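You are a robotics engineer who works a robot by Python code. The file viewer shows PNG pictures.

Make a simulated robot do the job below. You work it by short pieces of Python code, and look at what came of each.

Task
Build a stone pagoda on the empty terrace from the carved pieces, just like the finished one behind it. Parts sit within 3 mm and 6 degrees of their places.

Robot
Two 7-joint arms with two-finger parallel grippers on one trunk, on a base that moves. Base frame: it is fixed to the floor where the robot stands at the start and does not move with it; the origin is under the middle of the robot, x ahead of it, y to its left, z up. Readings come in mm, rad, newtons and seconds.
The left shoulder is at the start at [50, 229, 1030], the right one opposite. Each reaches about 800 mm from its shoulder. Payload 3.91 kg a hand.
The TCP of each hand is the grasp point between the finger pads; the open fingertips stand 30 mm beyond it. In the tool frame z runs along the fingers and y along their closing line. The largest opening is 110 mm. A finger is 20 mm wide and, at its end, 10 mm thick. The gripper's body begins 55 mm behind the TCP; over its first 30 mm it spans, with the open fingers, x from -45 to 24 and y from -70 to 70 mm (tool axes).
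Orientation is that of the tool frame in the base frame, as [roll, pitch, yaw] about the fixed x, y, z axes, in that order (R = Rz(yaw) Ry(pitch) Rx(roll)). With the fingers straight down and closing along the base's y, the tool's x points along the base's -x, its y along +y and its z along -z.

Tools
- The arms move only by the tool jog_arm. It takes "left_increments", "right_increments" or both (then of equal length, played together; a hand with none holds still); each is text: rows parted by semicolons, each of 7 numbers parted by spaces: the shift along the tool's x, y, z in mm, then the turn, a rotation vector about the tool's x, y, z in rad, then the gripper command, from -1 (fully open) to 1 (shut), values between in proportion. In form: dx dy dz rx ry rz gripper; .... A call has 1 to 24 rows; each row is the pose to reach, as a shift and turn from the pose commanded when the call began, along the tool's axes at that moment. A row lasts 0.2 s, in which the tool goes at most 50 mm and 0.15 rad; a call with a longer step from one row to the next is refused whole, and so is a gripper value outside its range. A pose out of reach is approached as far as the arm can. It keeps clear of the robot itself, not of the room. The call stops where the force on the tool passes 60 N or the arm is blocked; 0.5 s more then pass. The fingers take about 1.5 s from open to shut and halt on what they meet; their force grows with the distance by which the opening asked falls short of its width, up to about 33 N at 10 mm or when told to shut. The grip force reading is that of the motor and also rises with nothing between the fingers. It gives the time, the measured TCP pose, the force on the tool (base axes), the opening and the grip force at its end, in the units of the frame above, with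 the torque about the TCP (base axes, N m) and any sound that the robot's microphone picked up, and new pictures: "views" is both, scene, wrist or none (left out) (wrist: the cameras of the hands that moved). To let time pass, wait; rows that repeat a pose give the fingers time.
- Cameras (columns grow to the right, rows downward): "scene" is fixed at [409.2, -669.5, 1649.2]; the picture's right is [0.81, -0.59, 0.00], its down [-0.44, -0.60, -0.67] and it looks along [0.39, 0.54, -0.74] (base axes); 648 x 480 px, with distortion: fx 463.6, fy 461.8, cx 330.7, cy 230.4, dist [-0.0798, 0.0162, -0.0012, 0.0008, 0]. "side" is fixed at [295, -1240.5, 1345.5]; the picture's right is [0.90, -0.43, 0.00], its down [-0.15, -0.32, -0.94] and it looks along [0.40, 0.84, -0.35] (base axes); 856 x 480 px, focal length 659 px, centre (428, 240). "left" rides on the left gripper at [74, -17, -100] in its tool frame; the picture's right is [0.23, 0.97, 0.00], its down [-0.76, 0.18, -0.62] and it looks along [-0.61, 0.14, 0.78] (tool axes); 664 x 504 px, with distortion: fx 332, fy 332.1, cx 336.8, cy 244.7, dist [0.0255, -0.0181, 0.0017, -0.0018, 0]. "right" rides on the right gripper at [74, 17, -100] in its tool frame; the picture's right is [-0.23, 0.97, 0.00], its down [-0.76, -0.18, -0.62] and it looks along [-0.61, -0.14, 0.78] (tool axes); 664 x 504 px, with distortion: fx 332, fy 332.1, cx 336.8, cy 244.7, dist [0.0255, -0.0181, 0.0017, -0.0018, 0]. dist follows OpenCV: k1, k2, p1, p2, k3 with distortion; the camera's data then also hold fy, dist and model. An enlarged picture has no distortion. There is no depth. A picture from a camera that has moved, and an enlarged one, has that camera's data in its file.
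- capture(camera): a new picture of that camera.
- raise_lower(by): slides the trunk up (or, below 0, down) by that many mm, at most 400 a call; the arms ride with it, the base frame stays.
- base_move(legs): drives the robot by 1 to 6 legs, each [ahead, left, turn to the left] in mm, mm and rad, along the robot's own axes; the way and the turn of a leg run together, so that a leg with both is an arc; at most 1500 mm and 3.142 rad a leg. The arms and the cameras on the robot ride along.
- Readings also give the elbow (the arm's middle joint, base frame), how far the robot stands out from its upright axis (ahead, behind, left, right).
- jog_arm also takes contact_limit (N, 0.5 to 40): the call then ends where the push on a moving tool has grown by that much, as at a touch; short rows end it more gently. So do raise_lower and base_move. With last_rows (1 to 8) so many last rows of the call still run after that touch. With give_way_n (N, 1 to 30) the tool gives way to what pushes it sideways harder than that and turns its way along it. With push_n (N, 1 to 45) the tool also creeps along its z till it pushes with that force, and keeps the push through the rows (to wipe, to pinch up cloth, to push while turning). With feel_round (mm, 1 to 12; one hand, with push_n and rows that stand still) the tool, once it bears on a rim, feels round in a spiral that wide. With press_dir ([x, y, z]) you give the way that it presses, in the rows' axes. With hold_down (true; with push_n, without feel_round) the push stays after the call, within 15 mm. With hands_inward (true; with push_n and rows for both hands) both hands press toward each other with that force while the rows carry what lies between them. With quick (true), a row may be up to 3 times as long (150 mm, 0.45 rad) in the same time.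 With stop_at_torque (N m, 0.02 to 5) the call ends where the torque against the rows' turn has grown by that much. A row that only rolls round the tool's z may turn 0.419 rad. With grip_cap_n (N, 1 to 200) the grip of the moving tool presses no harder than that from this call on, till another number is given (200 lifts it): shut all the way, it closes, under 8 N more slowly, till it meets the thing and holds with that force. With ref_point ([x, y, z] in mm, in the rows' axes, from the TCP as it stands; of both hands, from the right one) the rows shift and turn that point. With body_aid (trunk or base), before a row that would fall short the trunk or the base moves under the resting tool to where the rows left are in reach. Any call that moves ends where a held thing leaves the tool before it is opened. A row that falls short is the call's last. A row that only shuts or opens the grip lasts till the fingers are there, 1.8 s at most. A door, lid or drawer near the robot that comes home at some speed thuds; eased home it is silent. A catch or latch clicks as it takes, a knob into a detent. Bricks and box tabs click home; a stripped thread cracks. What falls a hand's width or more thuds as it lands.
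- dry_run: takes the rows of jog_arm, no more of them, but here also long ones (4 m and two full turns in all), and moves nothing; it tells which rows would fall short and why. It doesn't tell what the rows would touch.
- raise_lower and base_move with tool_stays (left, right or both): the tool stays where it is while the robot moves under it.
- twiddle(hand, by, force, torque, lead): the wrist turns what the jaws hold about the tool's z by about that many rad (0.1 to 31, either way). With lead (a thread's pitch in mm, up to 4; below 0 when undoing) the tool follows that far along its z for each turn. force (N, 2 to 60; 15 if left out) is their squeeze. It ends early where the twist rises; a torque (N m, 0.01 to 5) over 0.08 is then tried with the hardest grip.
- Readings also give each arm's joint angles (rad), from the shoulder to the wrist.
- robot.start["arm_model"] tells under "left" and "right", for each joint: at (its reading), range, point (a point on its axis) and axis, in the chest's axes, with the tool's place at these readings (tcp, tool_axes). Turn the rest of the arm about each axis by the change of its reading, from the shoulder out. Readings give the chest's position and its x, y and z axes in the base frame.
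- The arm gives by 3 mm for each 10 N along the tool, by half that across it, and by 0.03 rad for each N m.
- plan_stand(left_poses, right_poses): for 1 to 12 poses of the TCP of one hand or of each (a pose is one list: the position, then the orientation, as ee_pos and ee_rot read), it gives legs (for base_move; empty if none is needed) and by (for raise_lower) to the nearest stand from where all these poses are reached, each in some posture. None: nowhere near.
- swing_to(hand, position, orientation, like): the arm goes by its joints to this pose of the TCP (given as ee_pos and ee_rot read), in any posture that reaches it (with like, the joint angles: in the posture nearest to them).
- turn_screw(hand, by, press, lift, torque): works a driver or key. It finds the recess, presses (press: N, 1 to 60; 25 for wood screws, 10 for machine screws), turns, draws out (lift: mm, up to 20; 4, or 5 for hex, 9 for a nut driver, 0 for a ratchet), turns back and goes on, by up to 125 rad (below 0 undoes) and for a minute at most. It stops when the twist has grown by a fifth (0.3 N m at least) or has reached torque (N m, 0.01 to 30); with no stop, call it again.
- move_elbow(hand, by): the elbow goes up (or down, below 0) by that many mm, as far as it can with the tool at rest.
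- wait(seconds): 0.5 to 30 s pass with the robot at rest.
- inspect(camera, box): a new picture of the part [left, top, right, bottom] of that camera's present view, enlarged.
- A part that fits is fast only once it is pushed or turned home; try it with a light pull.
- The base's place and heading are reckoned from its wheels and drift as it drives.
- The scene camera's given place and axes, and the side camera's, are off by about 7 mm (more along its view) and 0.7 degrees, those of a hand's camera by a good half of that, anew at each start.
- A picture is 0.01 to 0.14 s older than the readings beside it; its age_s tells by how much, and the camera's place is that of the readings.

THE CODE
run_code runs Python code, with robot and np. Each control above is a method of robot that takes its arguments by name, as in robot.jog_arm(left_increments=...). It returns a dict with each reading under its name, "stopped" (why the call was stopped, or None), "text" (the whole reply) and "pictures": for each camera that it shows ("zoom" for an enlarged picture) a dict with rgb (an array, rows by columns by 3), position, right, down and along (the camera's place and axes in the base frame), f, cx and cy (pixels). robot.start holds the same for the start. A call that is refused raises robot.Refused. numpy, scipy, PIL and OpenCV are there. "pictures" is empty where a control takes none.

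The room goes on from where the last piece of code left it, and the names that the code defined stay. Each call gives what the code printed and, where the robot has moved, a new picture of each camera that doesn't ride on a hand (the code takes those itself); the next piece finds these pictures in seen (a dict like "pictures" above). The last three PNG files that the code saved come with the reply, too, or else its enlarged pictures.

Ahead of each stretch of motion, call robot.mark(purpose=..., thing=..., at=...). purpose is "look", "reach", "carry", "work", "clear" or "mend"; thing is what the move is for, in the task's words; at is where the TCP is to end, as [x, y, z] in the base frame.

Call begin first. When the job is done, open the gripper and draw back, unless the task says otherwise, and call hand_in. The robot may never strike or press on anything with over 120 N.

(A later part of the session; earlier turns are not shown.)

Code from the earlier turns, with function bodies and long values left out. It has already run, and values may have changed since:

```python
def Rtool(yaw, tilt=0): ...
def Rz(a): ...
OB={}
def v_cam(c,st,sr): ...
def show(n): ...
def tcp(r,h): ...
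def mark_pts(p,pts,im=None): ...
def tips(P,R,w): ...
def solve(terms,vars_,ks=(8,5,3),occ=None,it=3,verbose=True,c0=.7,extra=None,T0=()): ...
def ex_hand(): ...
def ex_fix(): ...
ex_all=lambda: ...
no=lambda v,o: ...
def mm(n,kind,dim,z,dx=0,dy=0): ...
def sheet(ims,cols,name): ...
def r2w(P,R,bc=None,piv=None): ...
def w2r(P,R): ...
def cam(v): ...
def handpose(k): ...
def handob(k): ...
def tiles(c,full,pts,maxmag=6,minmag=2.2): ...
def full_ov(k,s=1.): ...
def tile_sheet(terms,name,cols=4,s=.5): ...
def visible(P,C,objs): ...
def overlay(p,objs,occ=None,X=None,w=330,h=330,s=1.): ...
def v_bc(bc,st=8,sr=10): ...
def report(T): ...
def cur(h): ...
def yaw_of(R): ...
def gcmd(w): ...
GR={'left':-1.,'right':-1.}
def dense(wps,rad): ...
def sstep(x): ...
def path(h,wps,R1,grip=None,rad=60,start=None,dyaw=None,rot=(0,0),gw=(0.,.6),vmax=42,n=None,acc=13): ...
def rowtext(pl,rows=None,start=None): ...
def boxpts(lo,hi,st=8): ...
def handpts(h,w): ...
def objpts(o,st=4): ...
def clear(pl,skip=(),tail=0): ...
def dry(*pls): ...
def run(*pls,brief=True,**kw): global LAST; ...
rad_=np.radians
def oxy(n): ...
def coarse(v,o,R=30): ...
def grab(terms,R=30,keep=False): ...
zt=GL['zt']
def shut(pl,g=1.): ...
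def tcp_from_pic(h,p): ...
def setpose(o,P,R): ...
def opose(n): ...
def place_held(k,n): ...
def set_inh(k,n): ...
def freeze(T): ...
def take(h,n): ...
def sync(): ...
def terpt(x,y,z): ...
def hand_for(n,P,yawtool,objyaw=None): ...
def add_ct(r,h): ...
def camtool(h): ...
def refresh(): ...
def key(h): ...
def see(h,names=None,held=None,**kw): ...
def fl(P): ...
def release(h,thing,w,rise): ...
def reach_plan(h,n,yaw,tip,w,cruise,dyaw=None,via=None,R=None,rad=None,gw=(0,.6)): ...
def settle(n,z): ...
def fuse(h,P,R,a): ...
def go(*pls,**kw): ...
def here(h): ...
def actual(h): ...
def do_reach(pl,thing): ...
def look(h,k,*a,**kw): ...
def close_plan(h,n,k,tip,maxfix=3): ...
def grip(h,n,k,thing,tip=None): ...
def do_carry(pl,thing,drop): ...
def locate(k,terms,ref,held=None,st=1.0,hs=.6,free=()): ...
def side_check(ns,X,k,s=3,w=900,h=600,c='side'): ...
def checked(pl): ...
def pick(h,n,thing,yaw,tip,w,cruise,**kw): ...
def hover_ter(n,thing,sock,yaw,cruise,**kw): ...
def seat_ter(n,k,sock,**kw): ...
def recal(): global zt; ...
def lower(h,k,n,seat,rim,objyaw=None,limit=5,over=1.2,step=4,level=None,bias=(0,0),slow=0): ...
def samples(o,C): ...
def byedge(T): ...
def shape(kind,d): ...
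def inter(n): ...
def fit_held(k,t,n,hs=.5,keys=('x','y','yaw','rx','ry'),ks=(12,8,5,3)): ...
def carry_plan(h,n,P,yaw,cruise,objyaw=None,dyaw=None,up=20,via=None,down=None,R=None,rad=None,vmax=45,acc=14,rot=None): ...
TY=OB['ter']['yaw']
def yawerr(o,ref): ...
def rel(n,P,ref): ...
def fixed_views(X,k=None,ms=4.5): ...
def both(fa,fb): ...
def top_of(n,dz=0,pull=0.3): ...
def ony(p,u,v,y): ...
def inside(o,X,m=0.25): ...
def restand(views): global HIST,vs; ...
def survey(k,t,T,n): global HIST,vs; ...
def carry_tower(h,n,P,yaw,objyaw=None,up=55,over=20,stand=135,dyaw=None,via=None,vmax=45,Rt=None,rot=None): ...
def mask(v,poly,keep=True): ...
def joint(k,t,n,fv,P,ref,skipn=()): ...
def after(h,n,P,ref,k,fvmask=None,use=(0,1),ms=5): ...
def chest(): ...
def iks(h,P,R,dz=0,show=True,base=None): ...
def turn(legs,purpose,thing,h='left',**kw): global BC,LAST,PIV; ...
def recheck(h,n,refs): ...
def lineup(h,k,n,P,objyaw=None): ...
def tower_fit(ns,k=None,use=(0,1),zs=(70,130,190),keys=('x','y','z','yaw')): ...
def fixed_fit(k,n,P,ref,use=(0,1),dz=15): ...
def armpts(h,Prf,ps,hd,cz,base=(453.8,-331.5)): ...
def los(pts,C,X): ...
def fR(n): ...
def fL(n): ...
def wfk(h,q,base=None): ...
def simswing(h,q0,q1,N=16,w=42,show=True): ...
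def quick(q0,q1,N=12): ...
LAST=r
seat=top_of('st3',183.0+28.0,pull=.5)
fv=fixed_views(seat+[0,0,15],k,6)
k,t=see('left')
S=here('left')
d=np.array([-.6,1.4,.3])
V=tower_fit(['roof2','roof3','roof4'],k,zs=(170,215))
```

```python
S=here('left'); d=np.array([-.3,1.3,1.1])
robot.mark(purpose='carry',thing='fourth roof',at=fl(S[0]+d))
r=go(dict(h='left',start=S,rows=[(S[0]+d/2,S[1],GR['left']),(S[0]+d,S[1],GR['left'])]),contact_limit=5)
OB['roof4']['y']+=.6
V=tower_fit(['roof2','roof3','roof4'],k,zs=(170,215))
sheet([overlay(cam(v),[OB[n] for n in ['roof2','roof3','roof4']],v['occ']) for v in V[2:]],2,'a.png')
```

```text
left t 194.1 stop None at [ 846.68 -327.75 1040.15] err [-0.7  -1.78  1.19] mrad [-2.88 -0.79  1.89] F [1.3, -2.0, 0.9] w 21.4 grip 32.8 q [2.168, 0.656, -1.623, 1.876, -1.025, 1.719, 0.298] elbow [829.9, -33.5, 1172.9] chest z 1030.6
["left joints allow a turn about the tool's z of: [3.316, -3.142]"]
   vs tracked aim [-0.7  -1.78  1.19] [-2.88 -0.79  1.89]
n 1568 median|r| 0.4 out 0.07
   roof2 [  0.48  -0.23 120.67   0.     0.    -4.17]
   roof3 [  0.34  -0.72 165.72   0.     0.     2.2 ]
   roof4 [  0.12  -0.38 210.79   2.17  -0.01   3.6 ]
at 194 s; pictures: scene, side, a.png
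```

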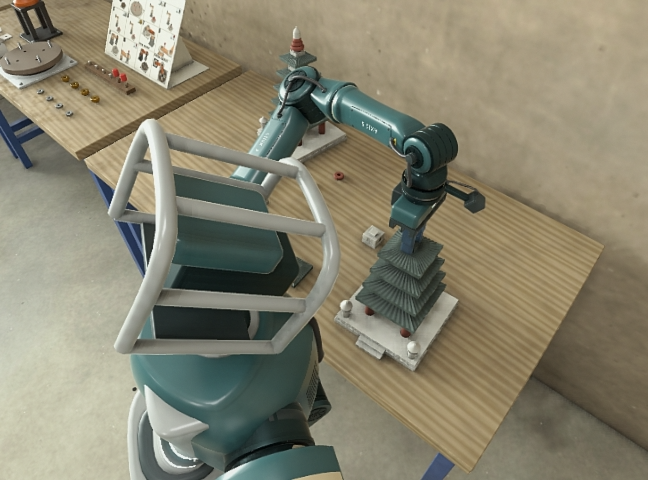

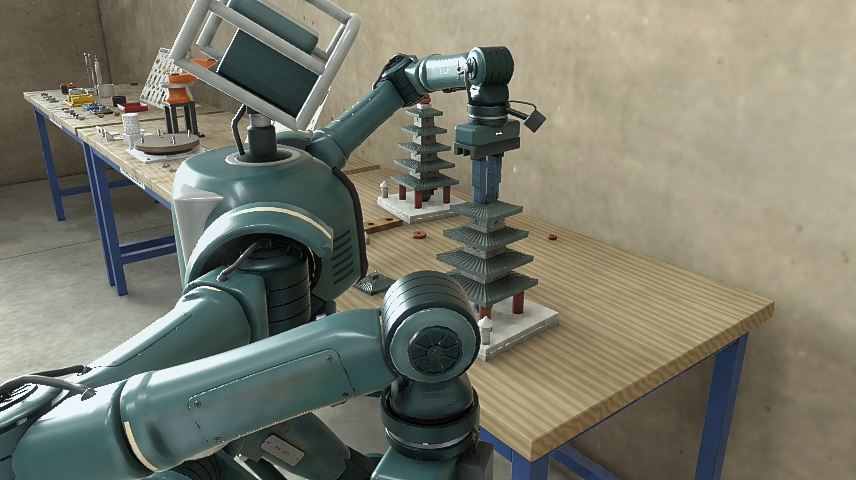

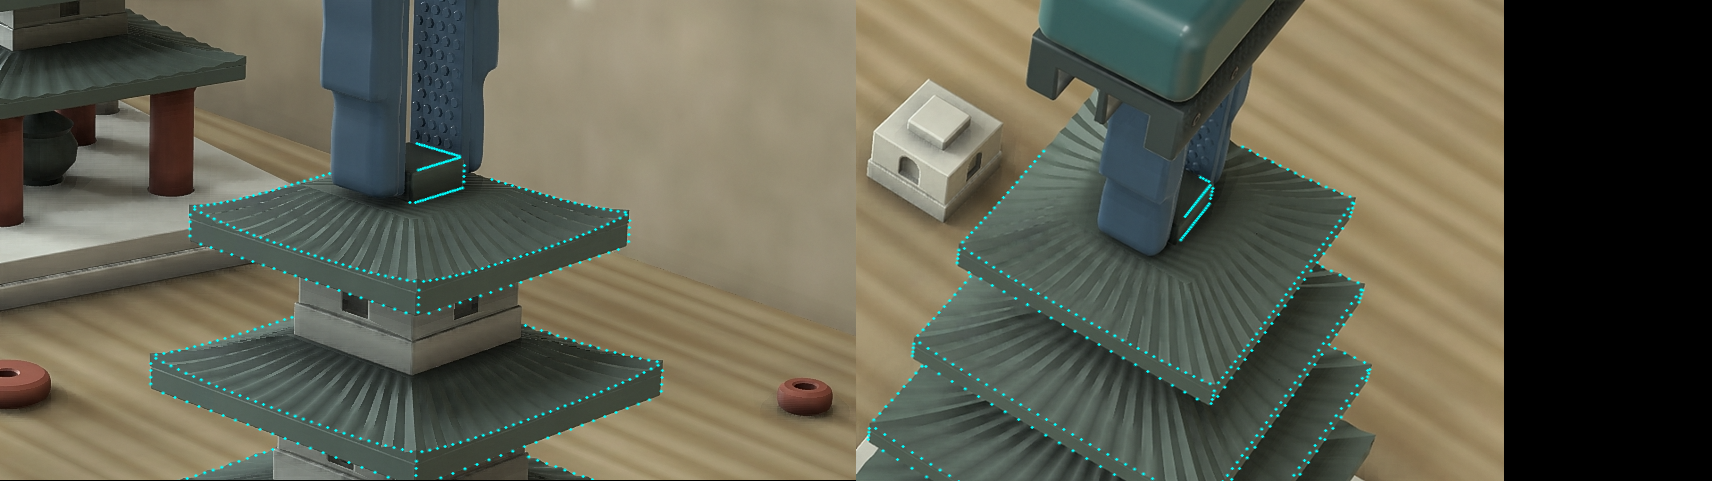

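```python
r=release('left','fourth roof',44,28); settle('roof4',zt+210.8); OB['st3']['x'],OB['st3']['y']=terpt(0,0,0)[:2]+[.3,-.6]; settle('st3',zt+183.0)
S=here('left'); R=Rtool(OB['st4']['yaw']+np.pi/2); tgt=np.r_[oxy('st4'),zt+8+30]
pl=path('left',[np.r_[tgt[:2],S[0][2]+4],tgt],R,grip=gcmd(59),start=S,rad=[(110,170)],rot=(0,60)); clear(pl); checked(pl)
r=do_reach(pl,'fourth storey'); assert not r['stopped']
k,t=see('left'); T=grab(t); survey(k,t,T,'st4')
```

```text
left t 196.8 stop None at [ 848.99 -325.77 1066.75] err [ 1.6   0.21 -0.21] mrad [-0.97 -0.21  1.89] F [0.5, -1.1, -0.1] w 43.6 grip 0.1 q [2.199, 0.641, -1.593, 1.817, -0.988, 1.777, 0.283] elbow [828.4, -36.9, 1184.0] chest z 1030.6
["left joints allow a turn about the tool's z of: [3.316, -3.316]"]
   vs tracked aim [ 1.6   0.21 -0.21] [-0.97 -0.21  1.89]
left 14 rows; near: {'fing-table': (8.0, 13), 'fing-st4': (9.8, 13), 'fing-roof4': (19.7, 0.5), 'fing-st3': (39.3, 0.5)}
left t 200.1 stop None at [ 940.5  -137.62  818.47] err [ 2.17  0.41 -0.54] mrad [-0.1  -0.59  2.  ] F [-1.2, 0.4, 0.5] w 58.9 grip 0.1 q [1.826, 1.248, -1.941, 1.986, -1.548, 1.421, -0.288] elbow [777.1, 106.3, 1053.0] chest z 1030.7
["left joints allow a turn about the tool's z of: [2.618, -3.142]"]
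   vs tracked aim [ 2.17  0.41 -0.54] [-0.1  -0.59  2.  ]
st4 [0.35 1.47 0.32 0.  ]; roof5 [0.13 1.06 0.78 0.01]; 
n 304 median|r| 0.35 out 0.11
stop [ 0.08 -1.15 -0.37  0.13 -0.91  0.18]
{(0, '+x'): (20, 0.4), (0, '+y'): (20, 0.4), (0, '-x'): (20, 0.2), (0, '-y'): (20, 0.2), (1, '+x'): (8, 0.1), (2, '+x'): (20, -0.1), (2, '-y'): (20, -0.1), (3, '-y'): (8, -0.8), (4, '+x'): (20, -0.4), (4, '+y'): (20, -0.4), (4, '-x'): (20, -0.0), (4, '-y'): (20, -1.0)}
st4 in hand [-0.24  0.46 37.74] lean mrad [0.76 0.36] yaw -0.17
at 200 s; pictures: scene, side, 862_zoom.png, 863_zoom.png
```

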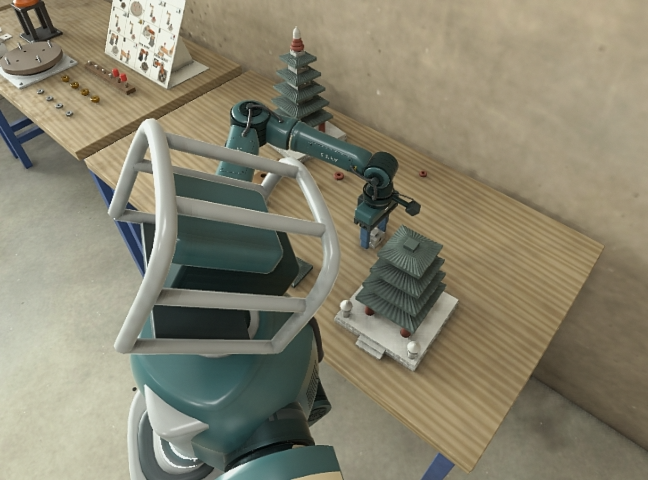

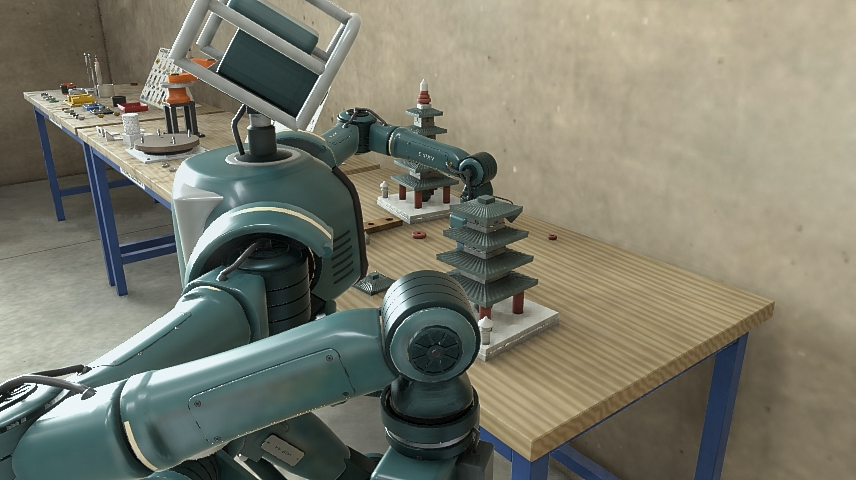

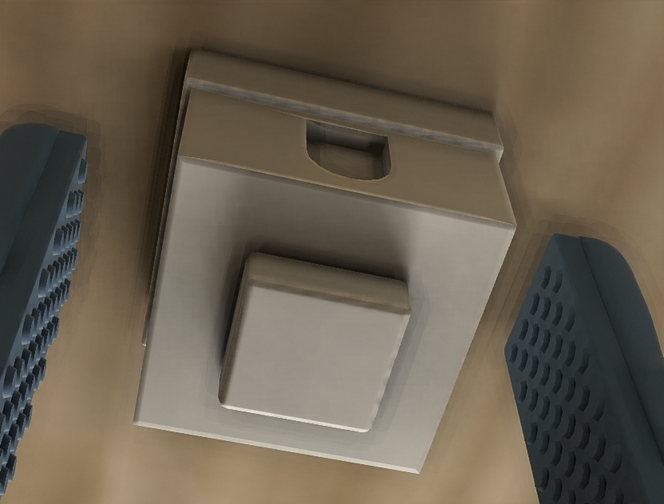

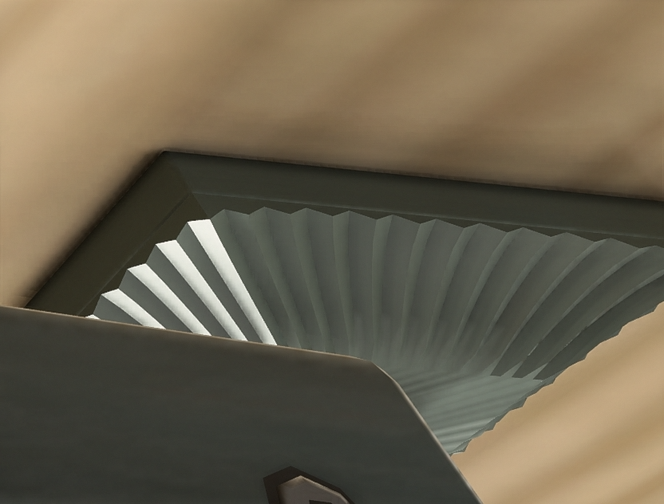

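```python
r=grip('left','st4',k,'fourth storey',tip=3.7)
k,t=see('left'); fit_held(k,t,'st4',keys=('x','y','yaw'))
seat=top_of('roof4',210.8+17.2,pull=.3); print(seat-terpt(0,0,0))
pl=carry_tower('left','st4',seat+[0,0,13],106.8,objyaw=TY,up=70,over=20,stand=150); dry(pl)
```

```text
line-up [0.   0.47 4.04] 0
left t 201.3 stop None at [ 937.8  -138.53  816.37] err [-0.73 -0.51  1.56] mrad [-0.07 -0.42  3.4 ] F [-0.3, -0.6, -0.1] w 38.9 grip 33.4 q [1.817, 1.251, -1.944, 1.991, -1.557, 1.41, -0.283] elbow [773.6, 106.9, 1052.4] chest z 1030.7
["left joints allow a turn about the tool's z of: [2.618, -3.142]"]
   vs tracked aim [-0.73 -0.51  1.56] [-0.07 -0.42  3.4 ]
n 216 median|r| 0.36 out 0.07
st4 in hand [ 0.28  0.23 33.78] lean mrad [0.76 0.36] yaw -0.05
[  0.03  -0.09 228.  ]
left 13 rows; near: {'held-roof4': (5.0, 12), 'held-table': (8.1, 0), 'fing-table': (11.9, 0), 'fing-roof4': (12.6, 12), 'held-st3': (24.1, 12), 'fing-st3': (29.1, 12)}
every row is in reach
at 201 s; pictures: scene, side, 867_zoom.png, 868_zoom.png
```

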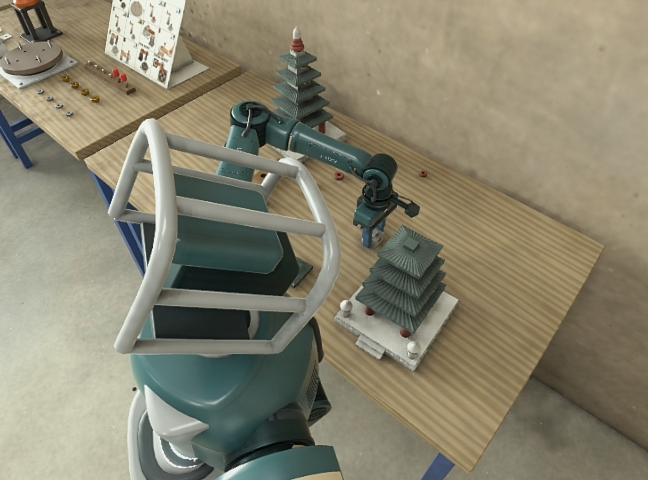

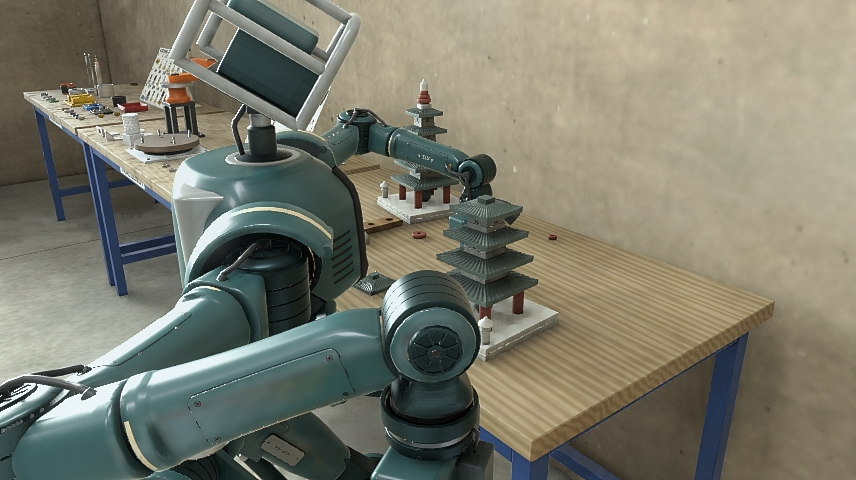

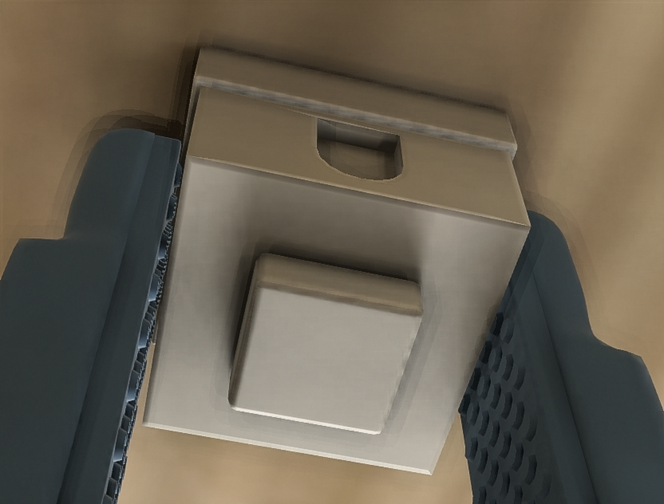

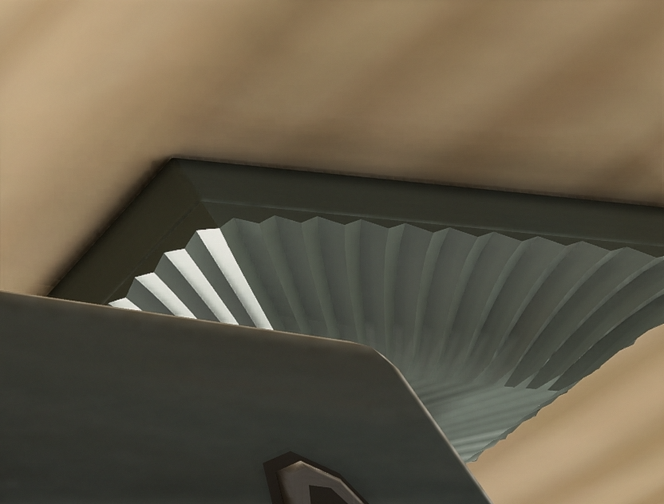

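```python
r=do_carry(pl,'fourth storey',13); assert not r['stopped']
k,t=see('left'); fit_held(k,t,'st4',hs=1.0); fv=fixed_views(seat+[0,0,15],k,6)
joint(k,t,'st4',fv,seat,TY,skipn=('st3',))
```

```text
left t 204.3 stop None at [ 846.09 -327.46 1053.95] err [-0.38  0.3  -1.85] mrad [ 0.14  1.33 -4.96] F [0.3, 0.3, -0.1] w 38.9 grip 32.8 q [2.234, 0.641, -1.667, 1.848, -0.974, 1.714, 0.271] elbow [824.5, -35.6, 1189.3] chest z 1031.4
["left joints allow a turn about the tool's z of: [3.316, -3.316]"]
   vs tracked aim [-0.38  0.3  -1.85] [ 0.14  1.33 -4.96]
Traceback (most recent call last):
  File "code107", line 2, in <module>
    k,t=see('left'); fit_held(k,t,'st4',hs=1.0); fv=fixed_views(seat+[0,0,15],k,6)
                     ~~~~~~~~^^^^^^^^^^^^^^^^^^
  File "code53", line 4, in fit_held
    TU,sd=solve(tu,v_pose(o,keys,2)+v_pose(o,('z',),hs),ks=ks,it=2); set_inh(k,n); return TU
          ~~~~~^^^^^^^^^^^^^^^^^^^^^^^^^^^^^^^^^^^^^^^^^^^^^^^^^^^^
  File "code19", line 11, in solve
    r=np.concatenate([resid(cam(v),o,m) for v,o,m in T]); J=np.zeros((len(r),len(vars_)))
ValueError: need at least one array to concatenate
at 204 s; pictures: scene, side, 879_zoom.png, 880_zoom.png, 881_zoom.png
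```

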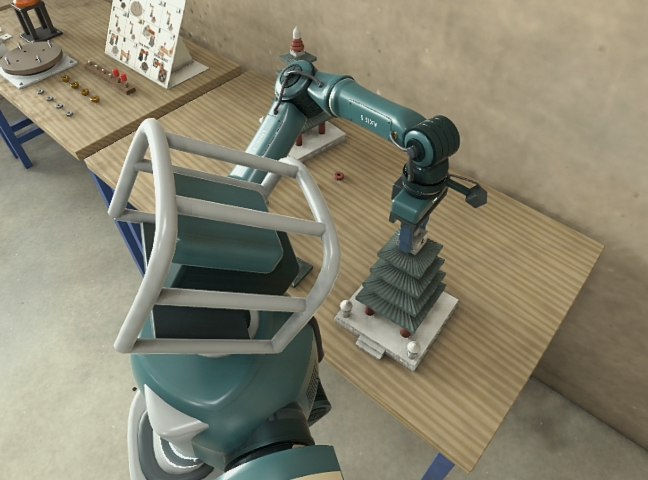

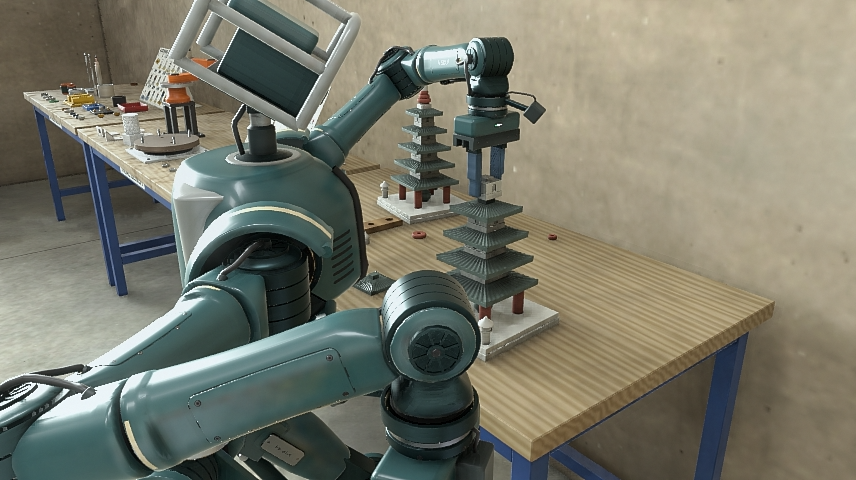

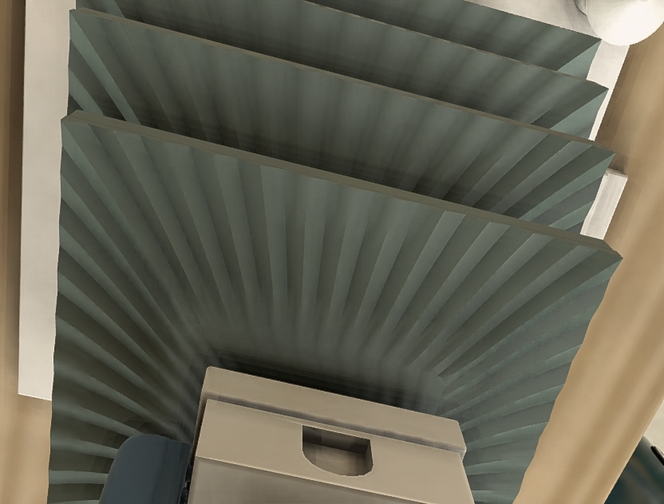

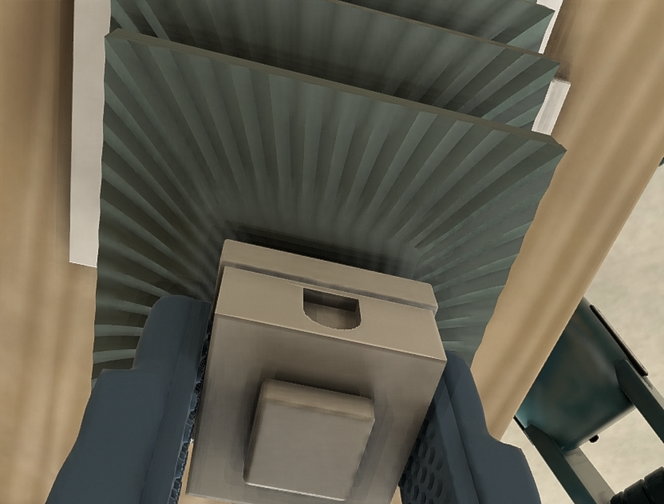

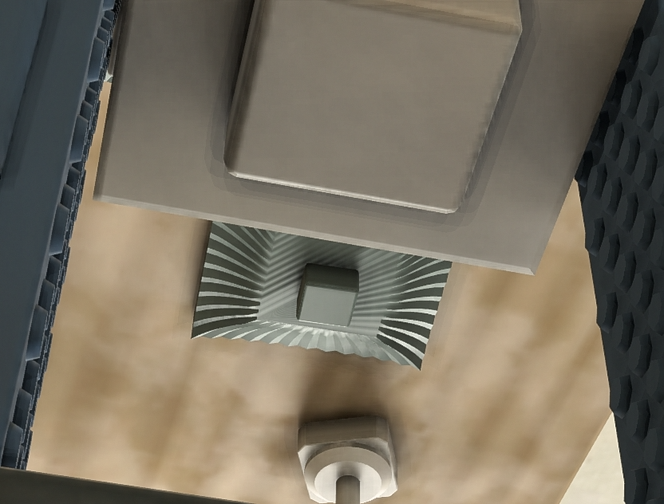

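```python
k,t=see('left',held='st4'); fit_held(k,t,'st4',hs=1.0); fv=fixed_views(seat+[0,0,15],k,6)
joint(k,t,'st4',fv,seat,TY,skipn=('st3',))
```

```text
n 216 median|r| 0.28 out 0.11
st4 in hand [ 0.5   0.23 33.74] lean mrad [-5.35  1.64] yaw -0.09
ter [ 1.13 -0.64  0.06  0.2 ]; mast [ 0.41 -0.8  -0.2  -0.46]; ring2 [-0.08 -1.13  0.06  0.  ]; roofA [ 2.74  0.36 -0.33  0.11]; roof2 [ 1.93 -0.29 -0.36  0.18]; roof3 [ 1.53 -0.99  1.05  0.08]; roof4 [ 0.6   0.31 -0.01 -0.12]; roof5 [ 0.96 -0.65  0.04  0.19]; 
n 629 median|r| 0.56 out 0.17
hand cam  [-2.46 -0.4  11.15 -3.57 -1.22 -5.73] stop [-0.87  0.05 -0.34  1.71  0.6  -0.92] [0.07 0.06 0.14]
n 220 median|r| 0.33 out 0.01
fixed     [-2.55 -0.43 11.28 -4.11 -1.88 -6.24] [0.15 0.11 0.09]
n 1027 median|r| 0.39 out 0.12
joint     [-2.4  -0.33 11.23 -4.03 -1.7  -6.53] stop [-0.8   0.14 -0.25  1.33  0.73 -0.7 ] [0.06 0.06 0.06]
st4 in hand [ 0.5   0.23 33.75] lean mrad [-5.6  2.2] yaw -0.14
vs aim [-2.29 -0.26 -1.25] [ 1.49  1.48 -3.47]
at 204 s; pictures: a.png
```

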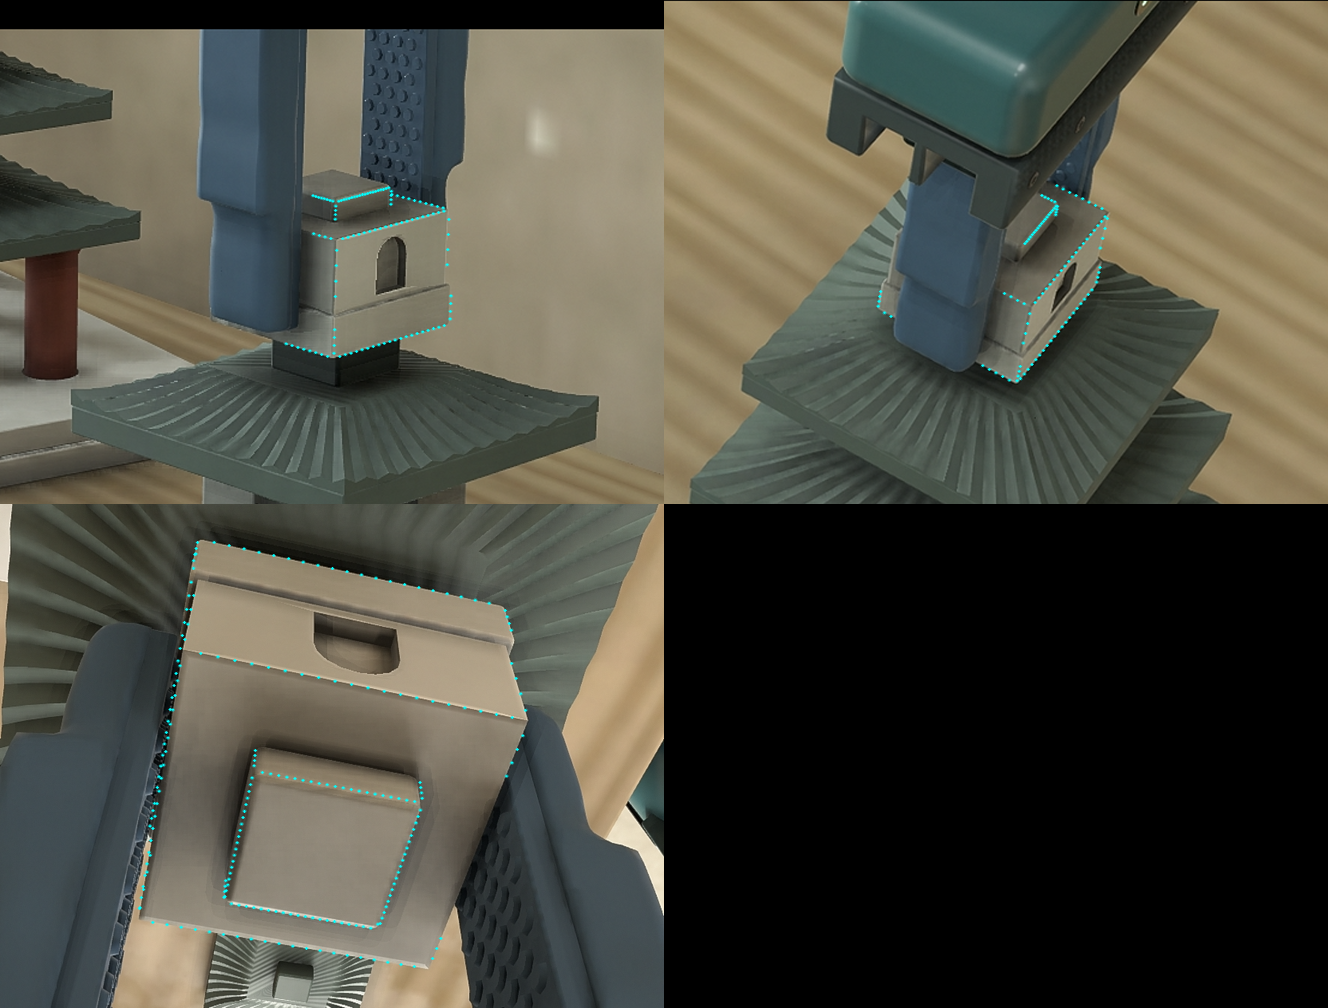

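```python
r=lineup('left',k,'st4',seat+[-.2,.2,11.2],TY)
k,t=see('left',held='st4'); place_held(k,'st4'); joint(k,t,'st4',fixed_views(seat+[0,0,15],k,6),seat,TY,skipn=('st3',))
```

```text
shift [ 2.2   0.53 -0.03]
left t 205.1 stop None at [ 847.19 -327.86 1054.15] err [ 0.92 -0.45  0.18] mrad [-2.05 -1.81  0.47] F [0.0, -0.2, -1.2] w 38.9 grip 33.1 q [2.234, 0.644, -1.67, 1.845, -0.977, 1.716, 0.272] elbow [824.5, -35.8, 1190.6] chest z 1031.4
["left joints allow a turn about the tool's z of: [3.316, -3.142]"]
   vs tracked aim [-1.36 -0.72 -1.06] [-0.56 -0.33 -3.  ]
ter [ 1.55 -1.5   0.04  0.11]; L2 [ 1.43 -1.01 -0.25  0.  ]; mast [ 1.7  -1.89 -0.19 -0.72]; ring2 [ 0.6  -3.27  0.06  0.  ]; roofA [ 1.22 -0.81 -0.03  0.02]; roof2 [ 1.21 -1.12  0.53  0.15]; roof3 [ 1.59 -0.83  0.24 -0.26]; roof4 [ 1.33 -0.06  0.56 -0.26]; roof5 [ 1.83 -1.33 -0.25  0.15]; 
n 669 median|r| 0.5 out 0.14
hand cam  [-0.27  0.46 11.38 -4.78 -1.98  2.06] stop [-1.37  0.38 -0.05  3.06  0.24  0.67] [0.06 0.05 0.11]
n 222 median|r| 0.31 out 0.05
fixed     [-0.28  0.34 11.37 -4.94 -1.97  2.55] [0.15 0.11 0.09]
n 1095 median|r| 0.4 out 0.11
joint     [-0.25  0.44 11.36 -4.17 -1.36  2.45] stop [-1.36  0.36 -0.11  3.16  0.35  0.65] [0.06 0.06 0.06]
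st4 in hand [ 0.51  0.23 33.71] lean mrad [-4.96  1.86] yaw -0.12
vs aim [-1.94  0.22 -0.81] [ 0.99  1.44 -0.53]
at 205 s; pictures: scene, side, a.png
```

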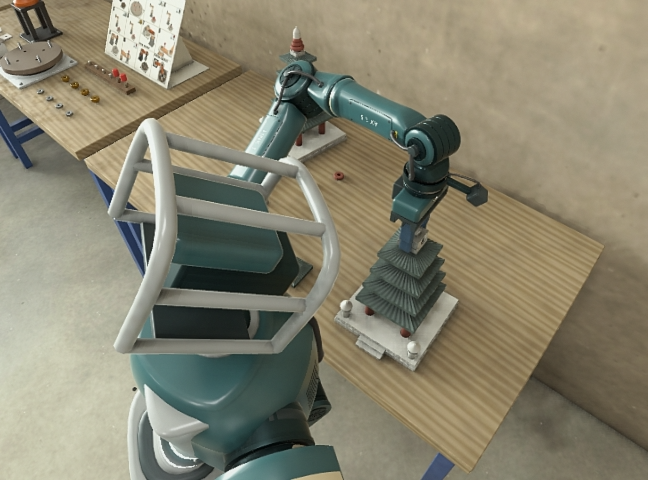

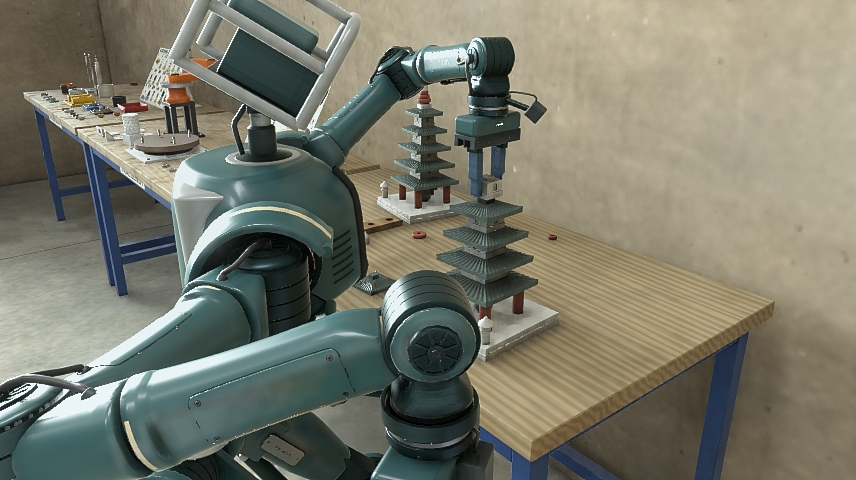

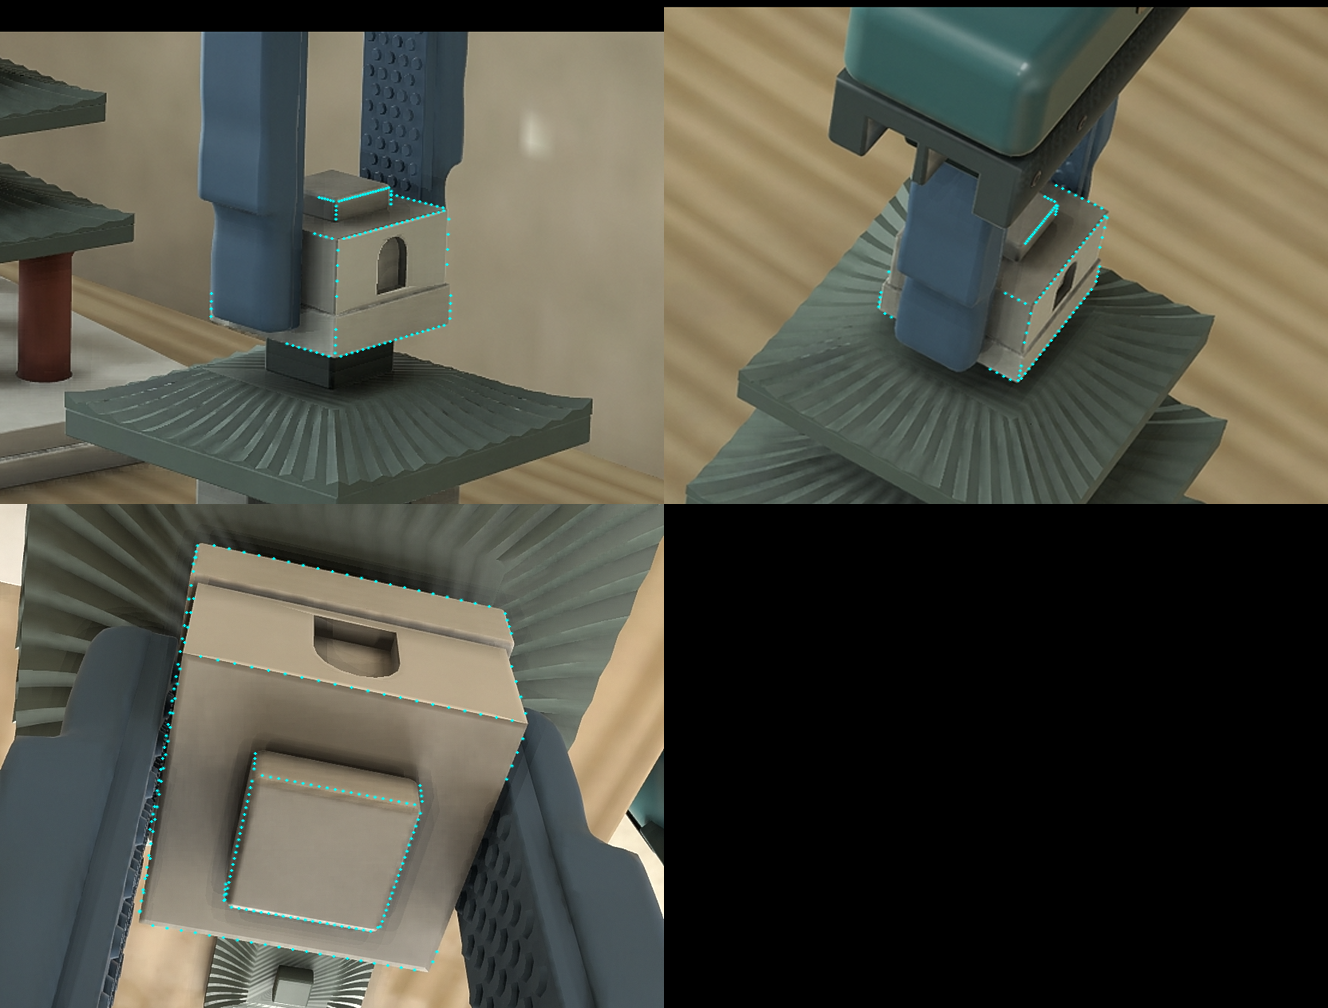

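```python
r=lower('left',k,'st4',seat,9,objyaw=TY,limit=6,over=1.8,step=3,level=False,bias=(-.15,.35))
k,t=see('left',held='st4'); place_held(k,'st4'); joint(k,t,'st4',fixed_views(seat+[0,0,15],k,6),seat,TY,skipn=('st3',))
```

```text
shift [  0.1   -0.09 -11.36] turn mrad [0. 0. 0.]
left t 206.7 stop None at [ 847.29 -328.95 1043.05] err [ 0.98 -1.72  2.12] mrad [-1.04 -2.81 -1.56] F [0.0, -0.5, 3.4] w 38.9 grip 33.2 q [2.215, 0.649, -1.677, 1.868, -0.997, 1.691, 0.281] elbow [828.3, -33.7, 1185.5] chest z 1031.4
["left joints allow a turn about the tool's z of: [3.316, -3.142]"]
   vs tracked aim [-0.98 -1.49  1.31] [-0.04 -1.36 -2.1 ]
ter [ 0.5  -1.66  0.34  0.02]; L2 [ 0.11 -1.3  -0.3   0.  ]; mast [ 0.84 -1.78 -0.08 -0.83]; roofA [ 1.77 -0.65 -0.4  -0.07]; roof2 [ 1.18 -1.07 -0.26  0.08]; roof3 [ 0.63 -0.91  1.19 -0.05]; roof4 [ 0.06 -0.23  0.43 -0.2 ]; roof5 [ 1.02 -1.58  0.01 -0.05]; 
n 664 median|r| 0.58 out 0.2
hand cam  [ 0.01 -0.41 -0.5  -4.15 -1.84  1.49] stop [-0.35  0.52 -0.88  3.59  1.58  0.63] [0.08 0.05 0.11]
n 220 median|r| 0.38 out 0.04
fixed     [-0.01 -0.49 -0.19 -3.64 -1.78  1.9 ] [0.15 0.11 0.09]
n 1069 median|r| 0.4 out 0.14
joint     [ 0.15 -0.31 -0.27 -3.35 -3.26  1.45] stop [-0.24  0.59 -0.67  3.1   1.64  0.84] [0.08 0.06 0.06]
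st4 in hand [ 0.48  0.18 33.7 ] lean mrad [-4.16  3.66] yaw -0.14
vs aim [-1.71 -0.46  0.69] [ 0.52  1.03 -1.28]
at 207 s; pictures: scene, side, a.png
```

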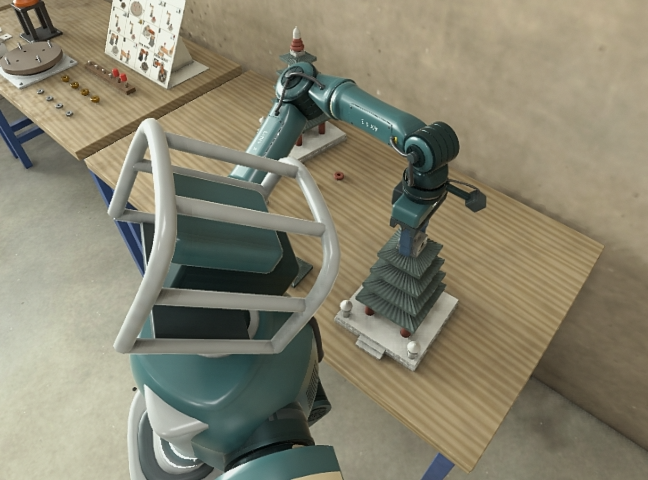

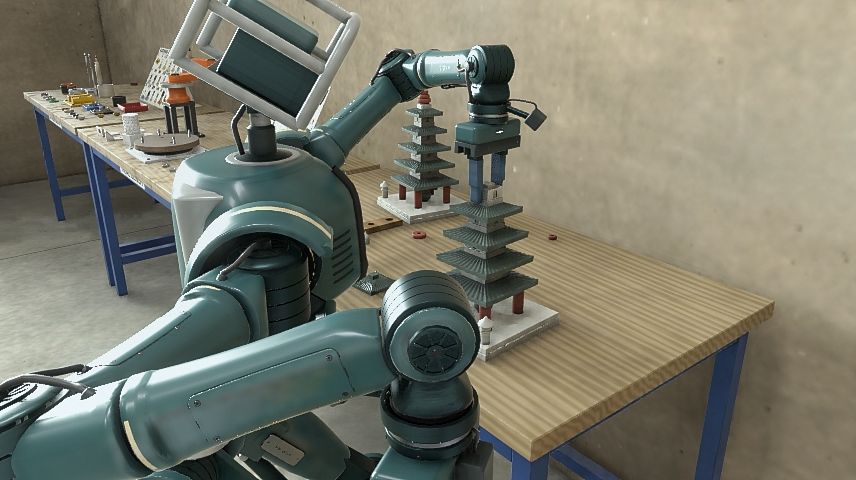

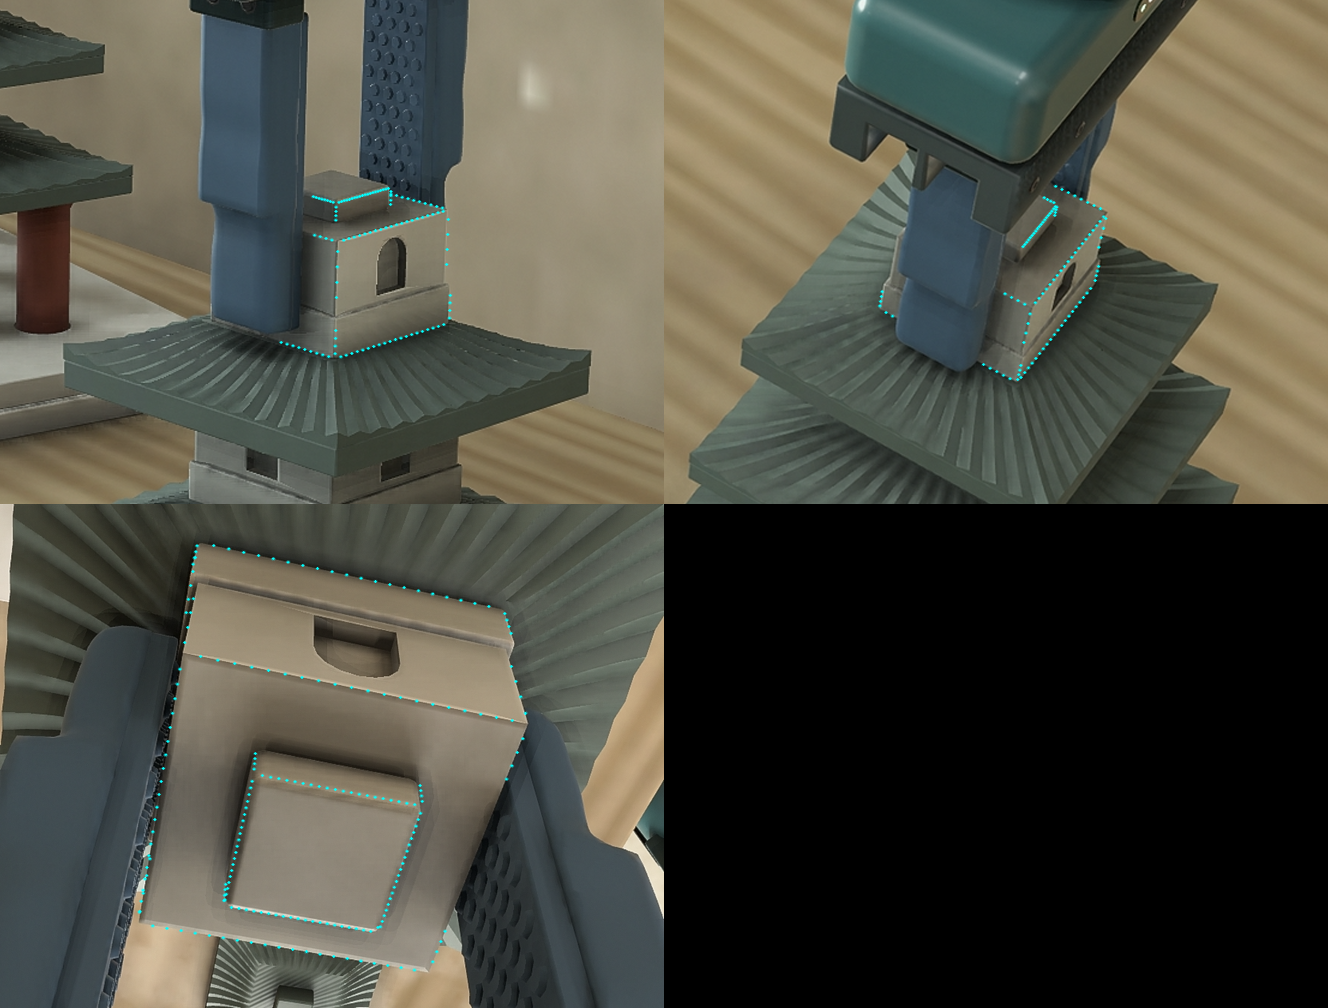

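```python
r=release('left','fourth storey',58,44); settle('st4',zt+227.8)
def trial(poses,base,dz,ride=None):
    """dry run of world poses as they would be from another stand (base x,y,heading; trunk dz)"""
    b0=np.array(LAST['robot x, y, heading']); c0=np.r_[LAST['chest position'][:2],0]; rows=[]
    for P,R in poses:
        Q=Rz(b0[2]-base[2]); rows.append((c0+Q@(P-[base[0],base[1],dz]),Q@R,0.))
    pl=dict(h='left',start=cur('left'),rows=rows)
    return robot.dry_run(left_increments=rowtext(pl))['text']
def standof(a,l,th=0):
    b=np.array(LAST['robot x, y, heading']); c=np.array(LAST['chest position'][:2]); d=Rz(b[2]+th/2)@[a,l,0]*np.sinc(th/2/np.pi); return np.array([c[0]+d[0],c[1]+d[1],b[2]+th])
TW=lambda z,y=106.8:(terpt(0,0,z),Rtool(rad_(y)))
AT=lambda n,z,y:(np.r_[oxy(n),zt+z],Rtool(rad_(y)))
seq=[AT('roof5',300,108),AT('roof5',150,108),AT('roof5',48,108),AT('roof5',330,108),TW(335),TW(304),TW(335),AT('mast',330,128),AT('mast',150,128),AT('mast',32,128),AT('mast',330,128),TW(350),TW(305),TW(380),AT('ring1',300,107),AT('ring1',32,107),AT('ring1',300,107),TW(380),TW(320)]
for a,l,dz in [(-100,0,200),(-130,40,180),(-130,80,180),(-160,60,150),(-100,60,220),(-186,95,130)]:
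    b=standof(a,l); print(a,l,dz,b,trial(seq,b,dz)[:260])
    for n,z,y in(('roof5',48,108),('mast',32,128),('ring1',32,107),('ring2',32,107)):
        s=iks('left',*AT(n,z,y),dz=dz,show=False,base=b); print('    ',n,[(round(np.degrees(x[0])),round(x[2],2)) for x in s if 50<np.degrees(x[0])<135])
```

```text
left t 208.5 stop None at [ 848.3  -328.78 1085.55] err [ 0.03 -1.32 -0.19] mrad [-1.96 -1.95 -2.1 ] F [-0.6, -0.2, 0.5] w 57.9 grip 0.1 q [2.264, 0.616, -1.632, 1.765, -0.942, 1.785, 0.253] elbow [820.2, -41.4, 1197.2] chest z 1031.4
["left joints allow a turn about the tool's z of: [3.316, -3.316]"]
   vs tracked aim [ 0.03 -1.32 -0.19] [-1.96 -1.95 -2.1 ]
Traceback (most recent call last):
  File "code111", line 15, in <module>
    b=standof(a,l); print(a,l,dz,b,trial(seq,b,dz)[:260])
                                   ~~~~~^^^^^^^^^^
  File "code111", line 8, in trial
    return robot.dry_run(left_increments=rowtext(pl))['text']
           ~~~~~~~~~~~~~^^^^^^^^^^^^^^^^^^^^^^^^^^^^^
Refused: row 18 goes too far
at 209 s; pictures: scene, side
```

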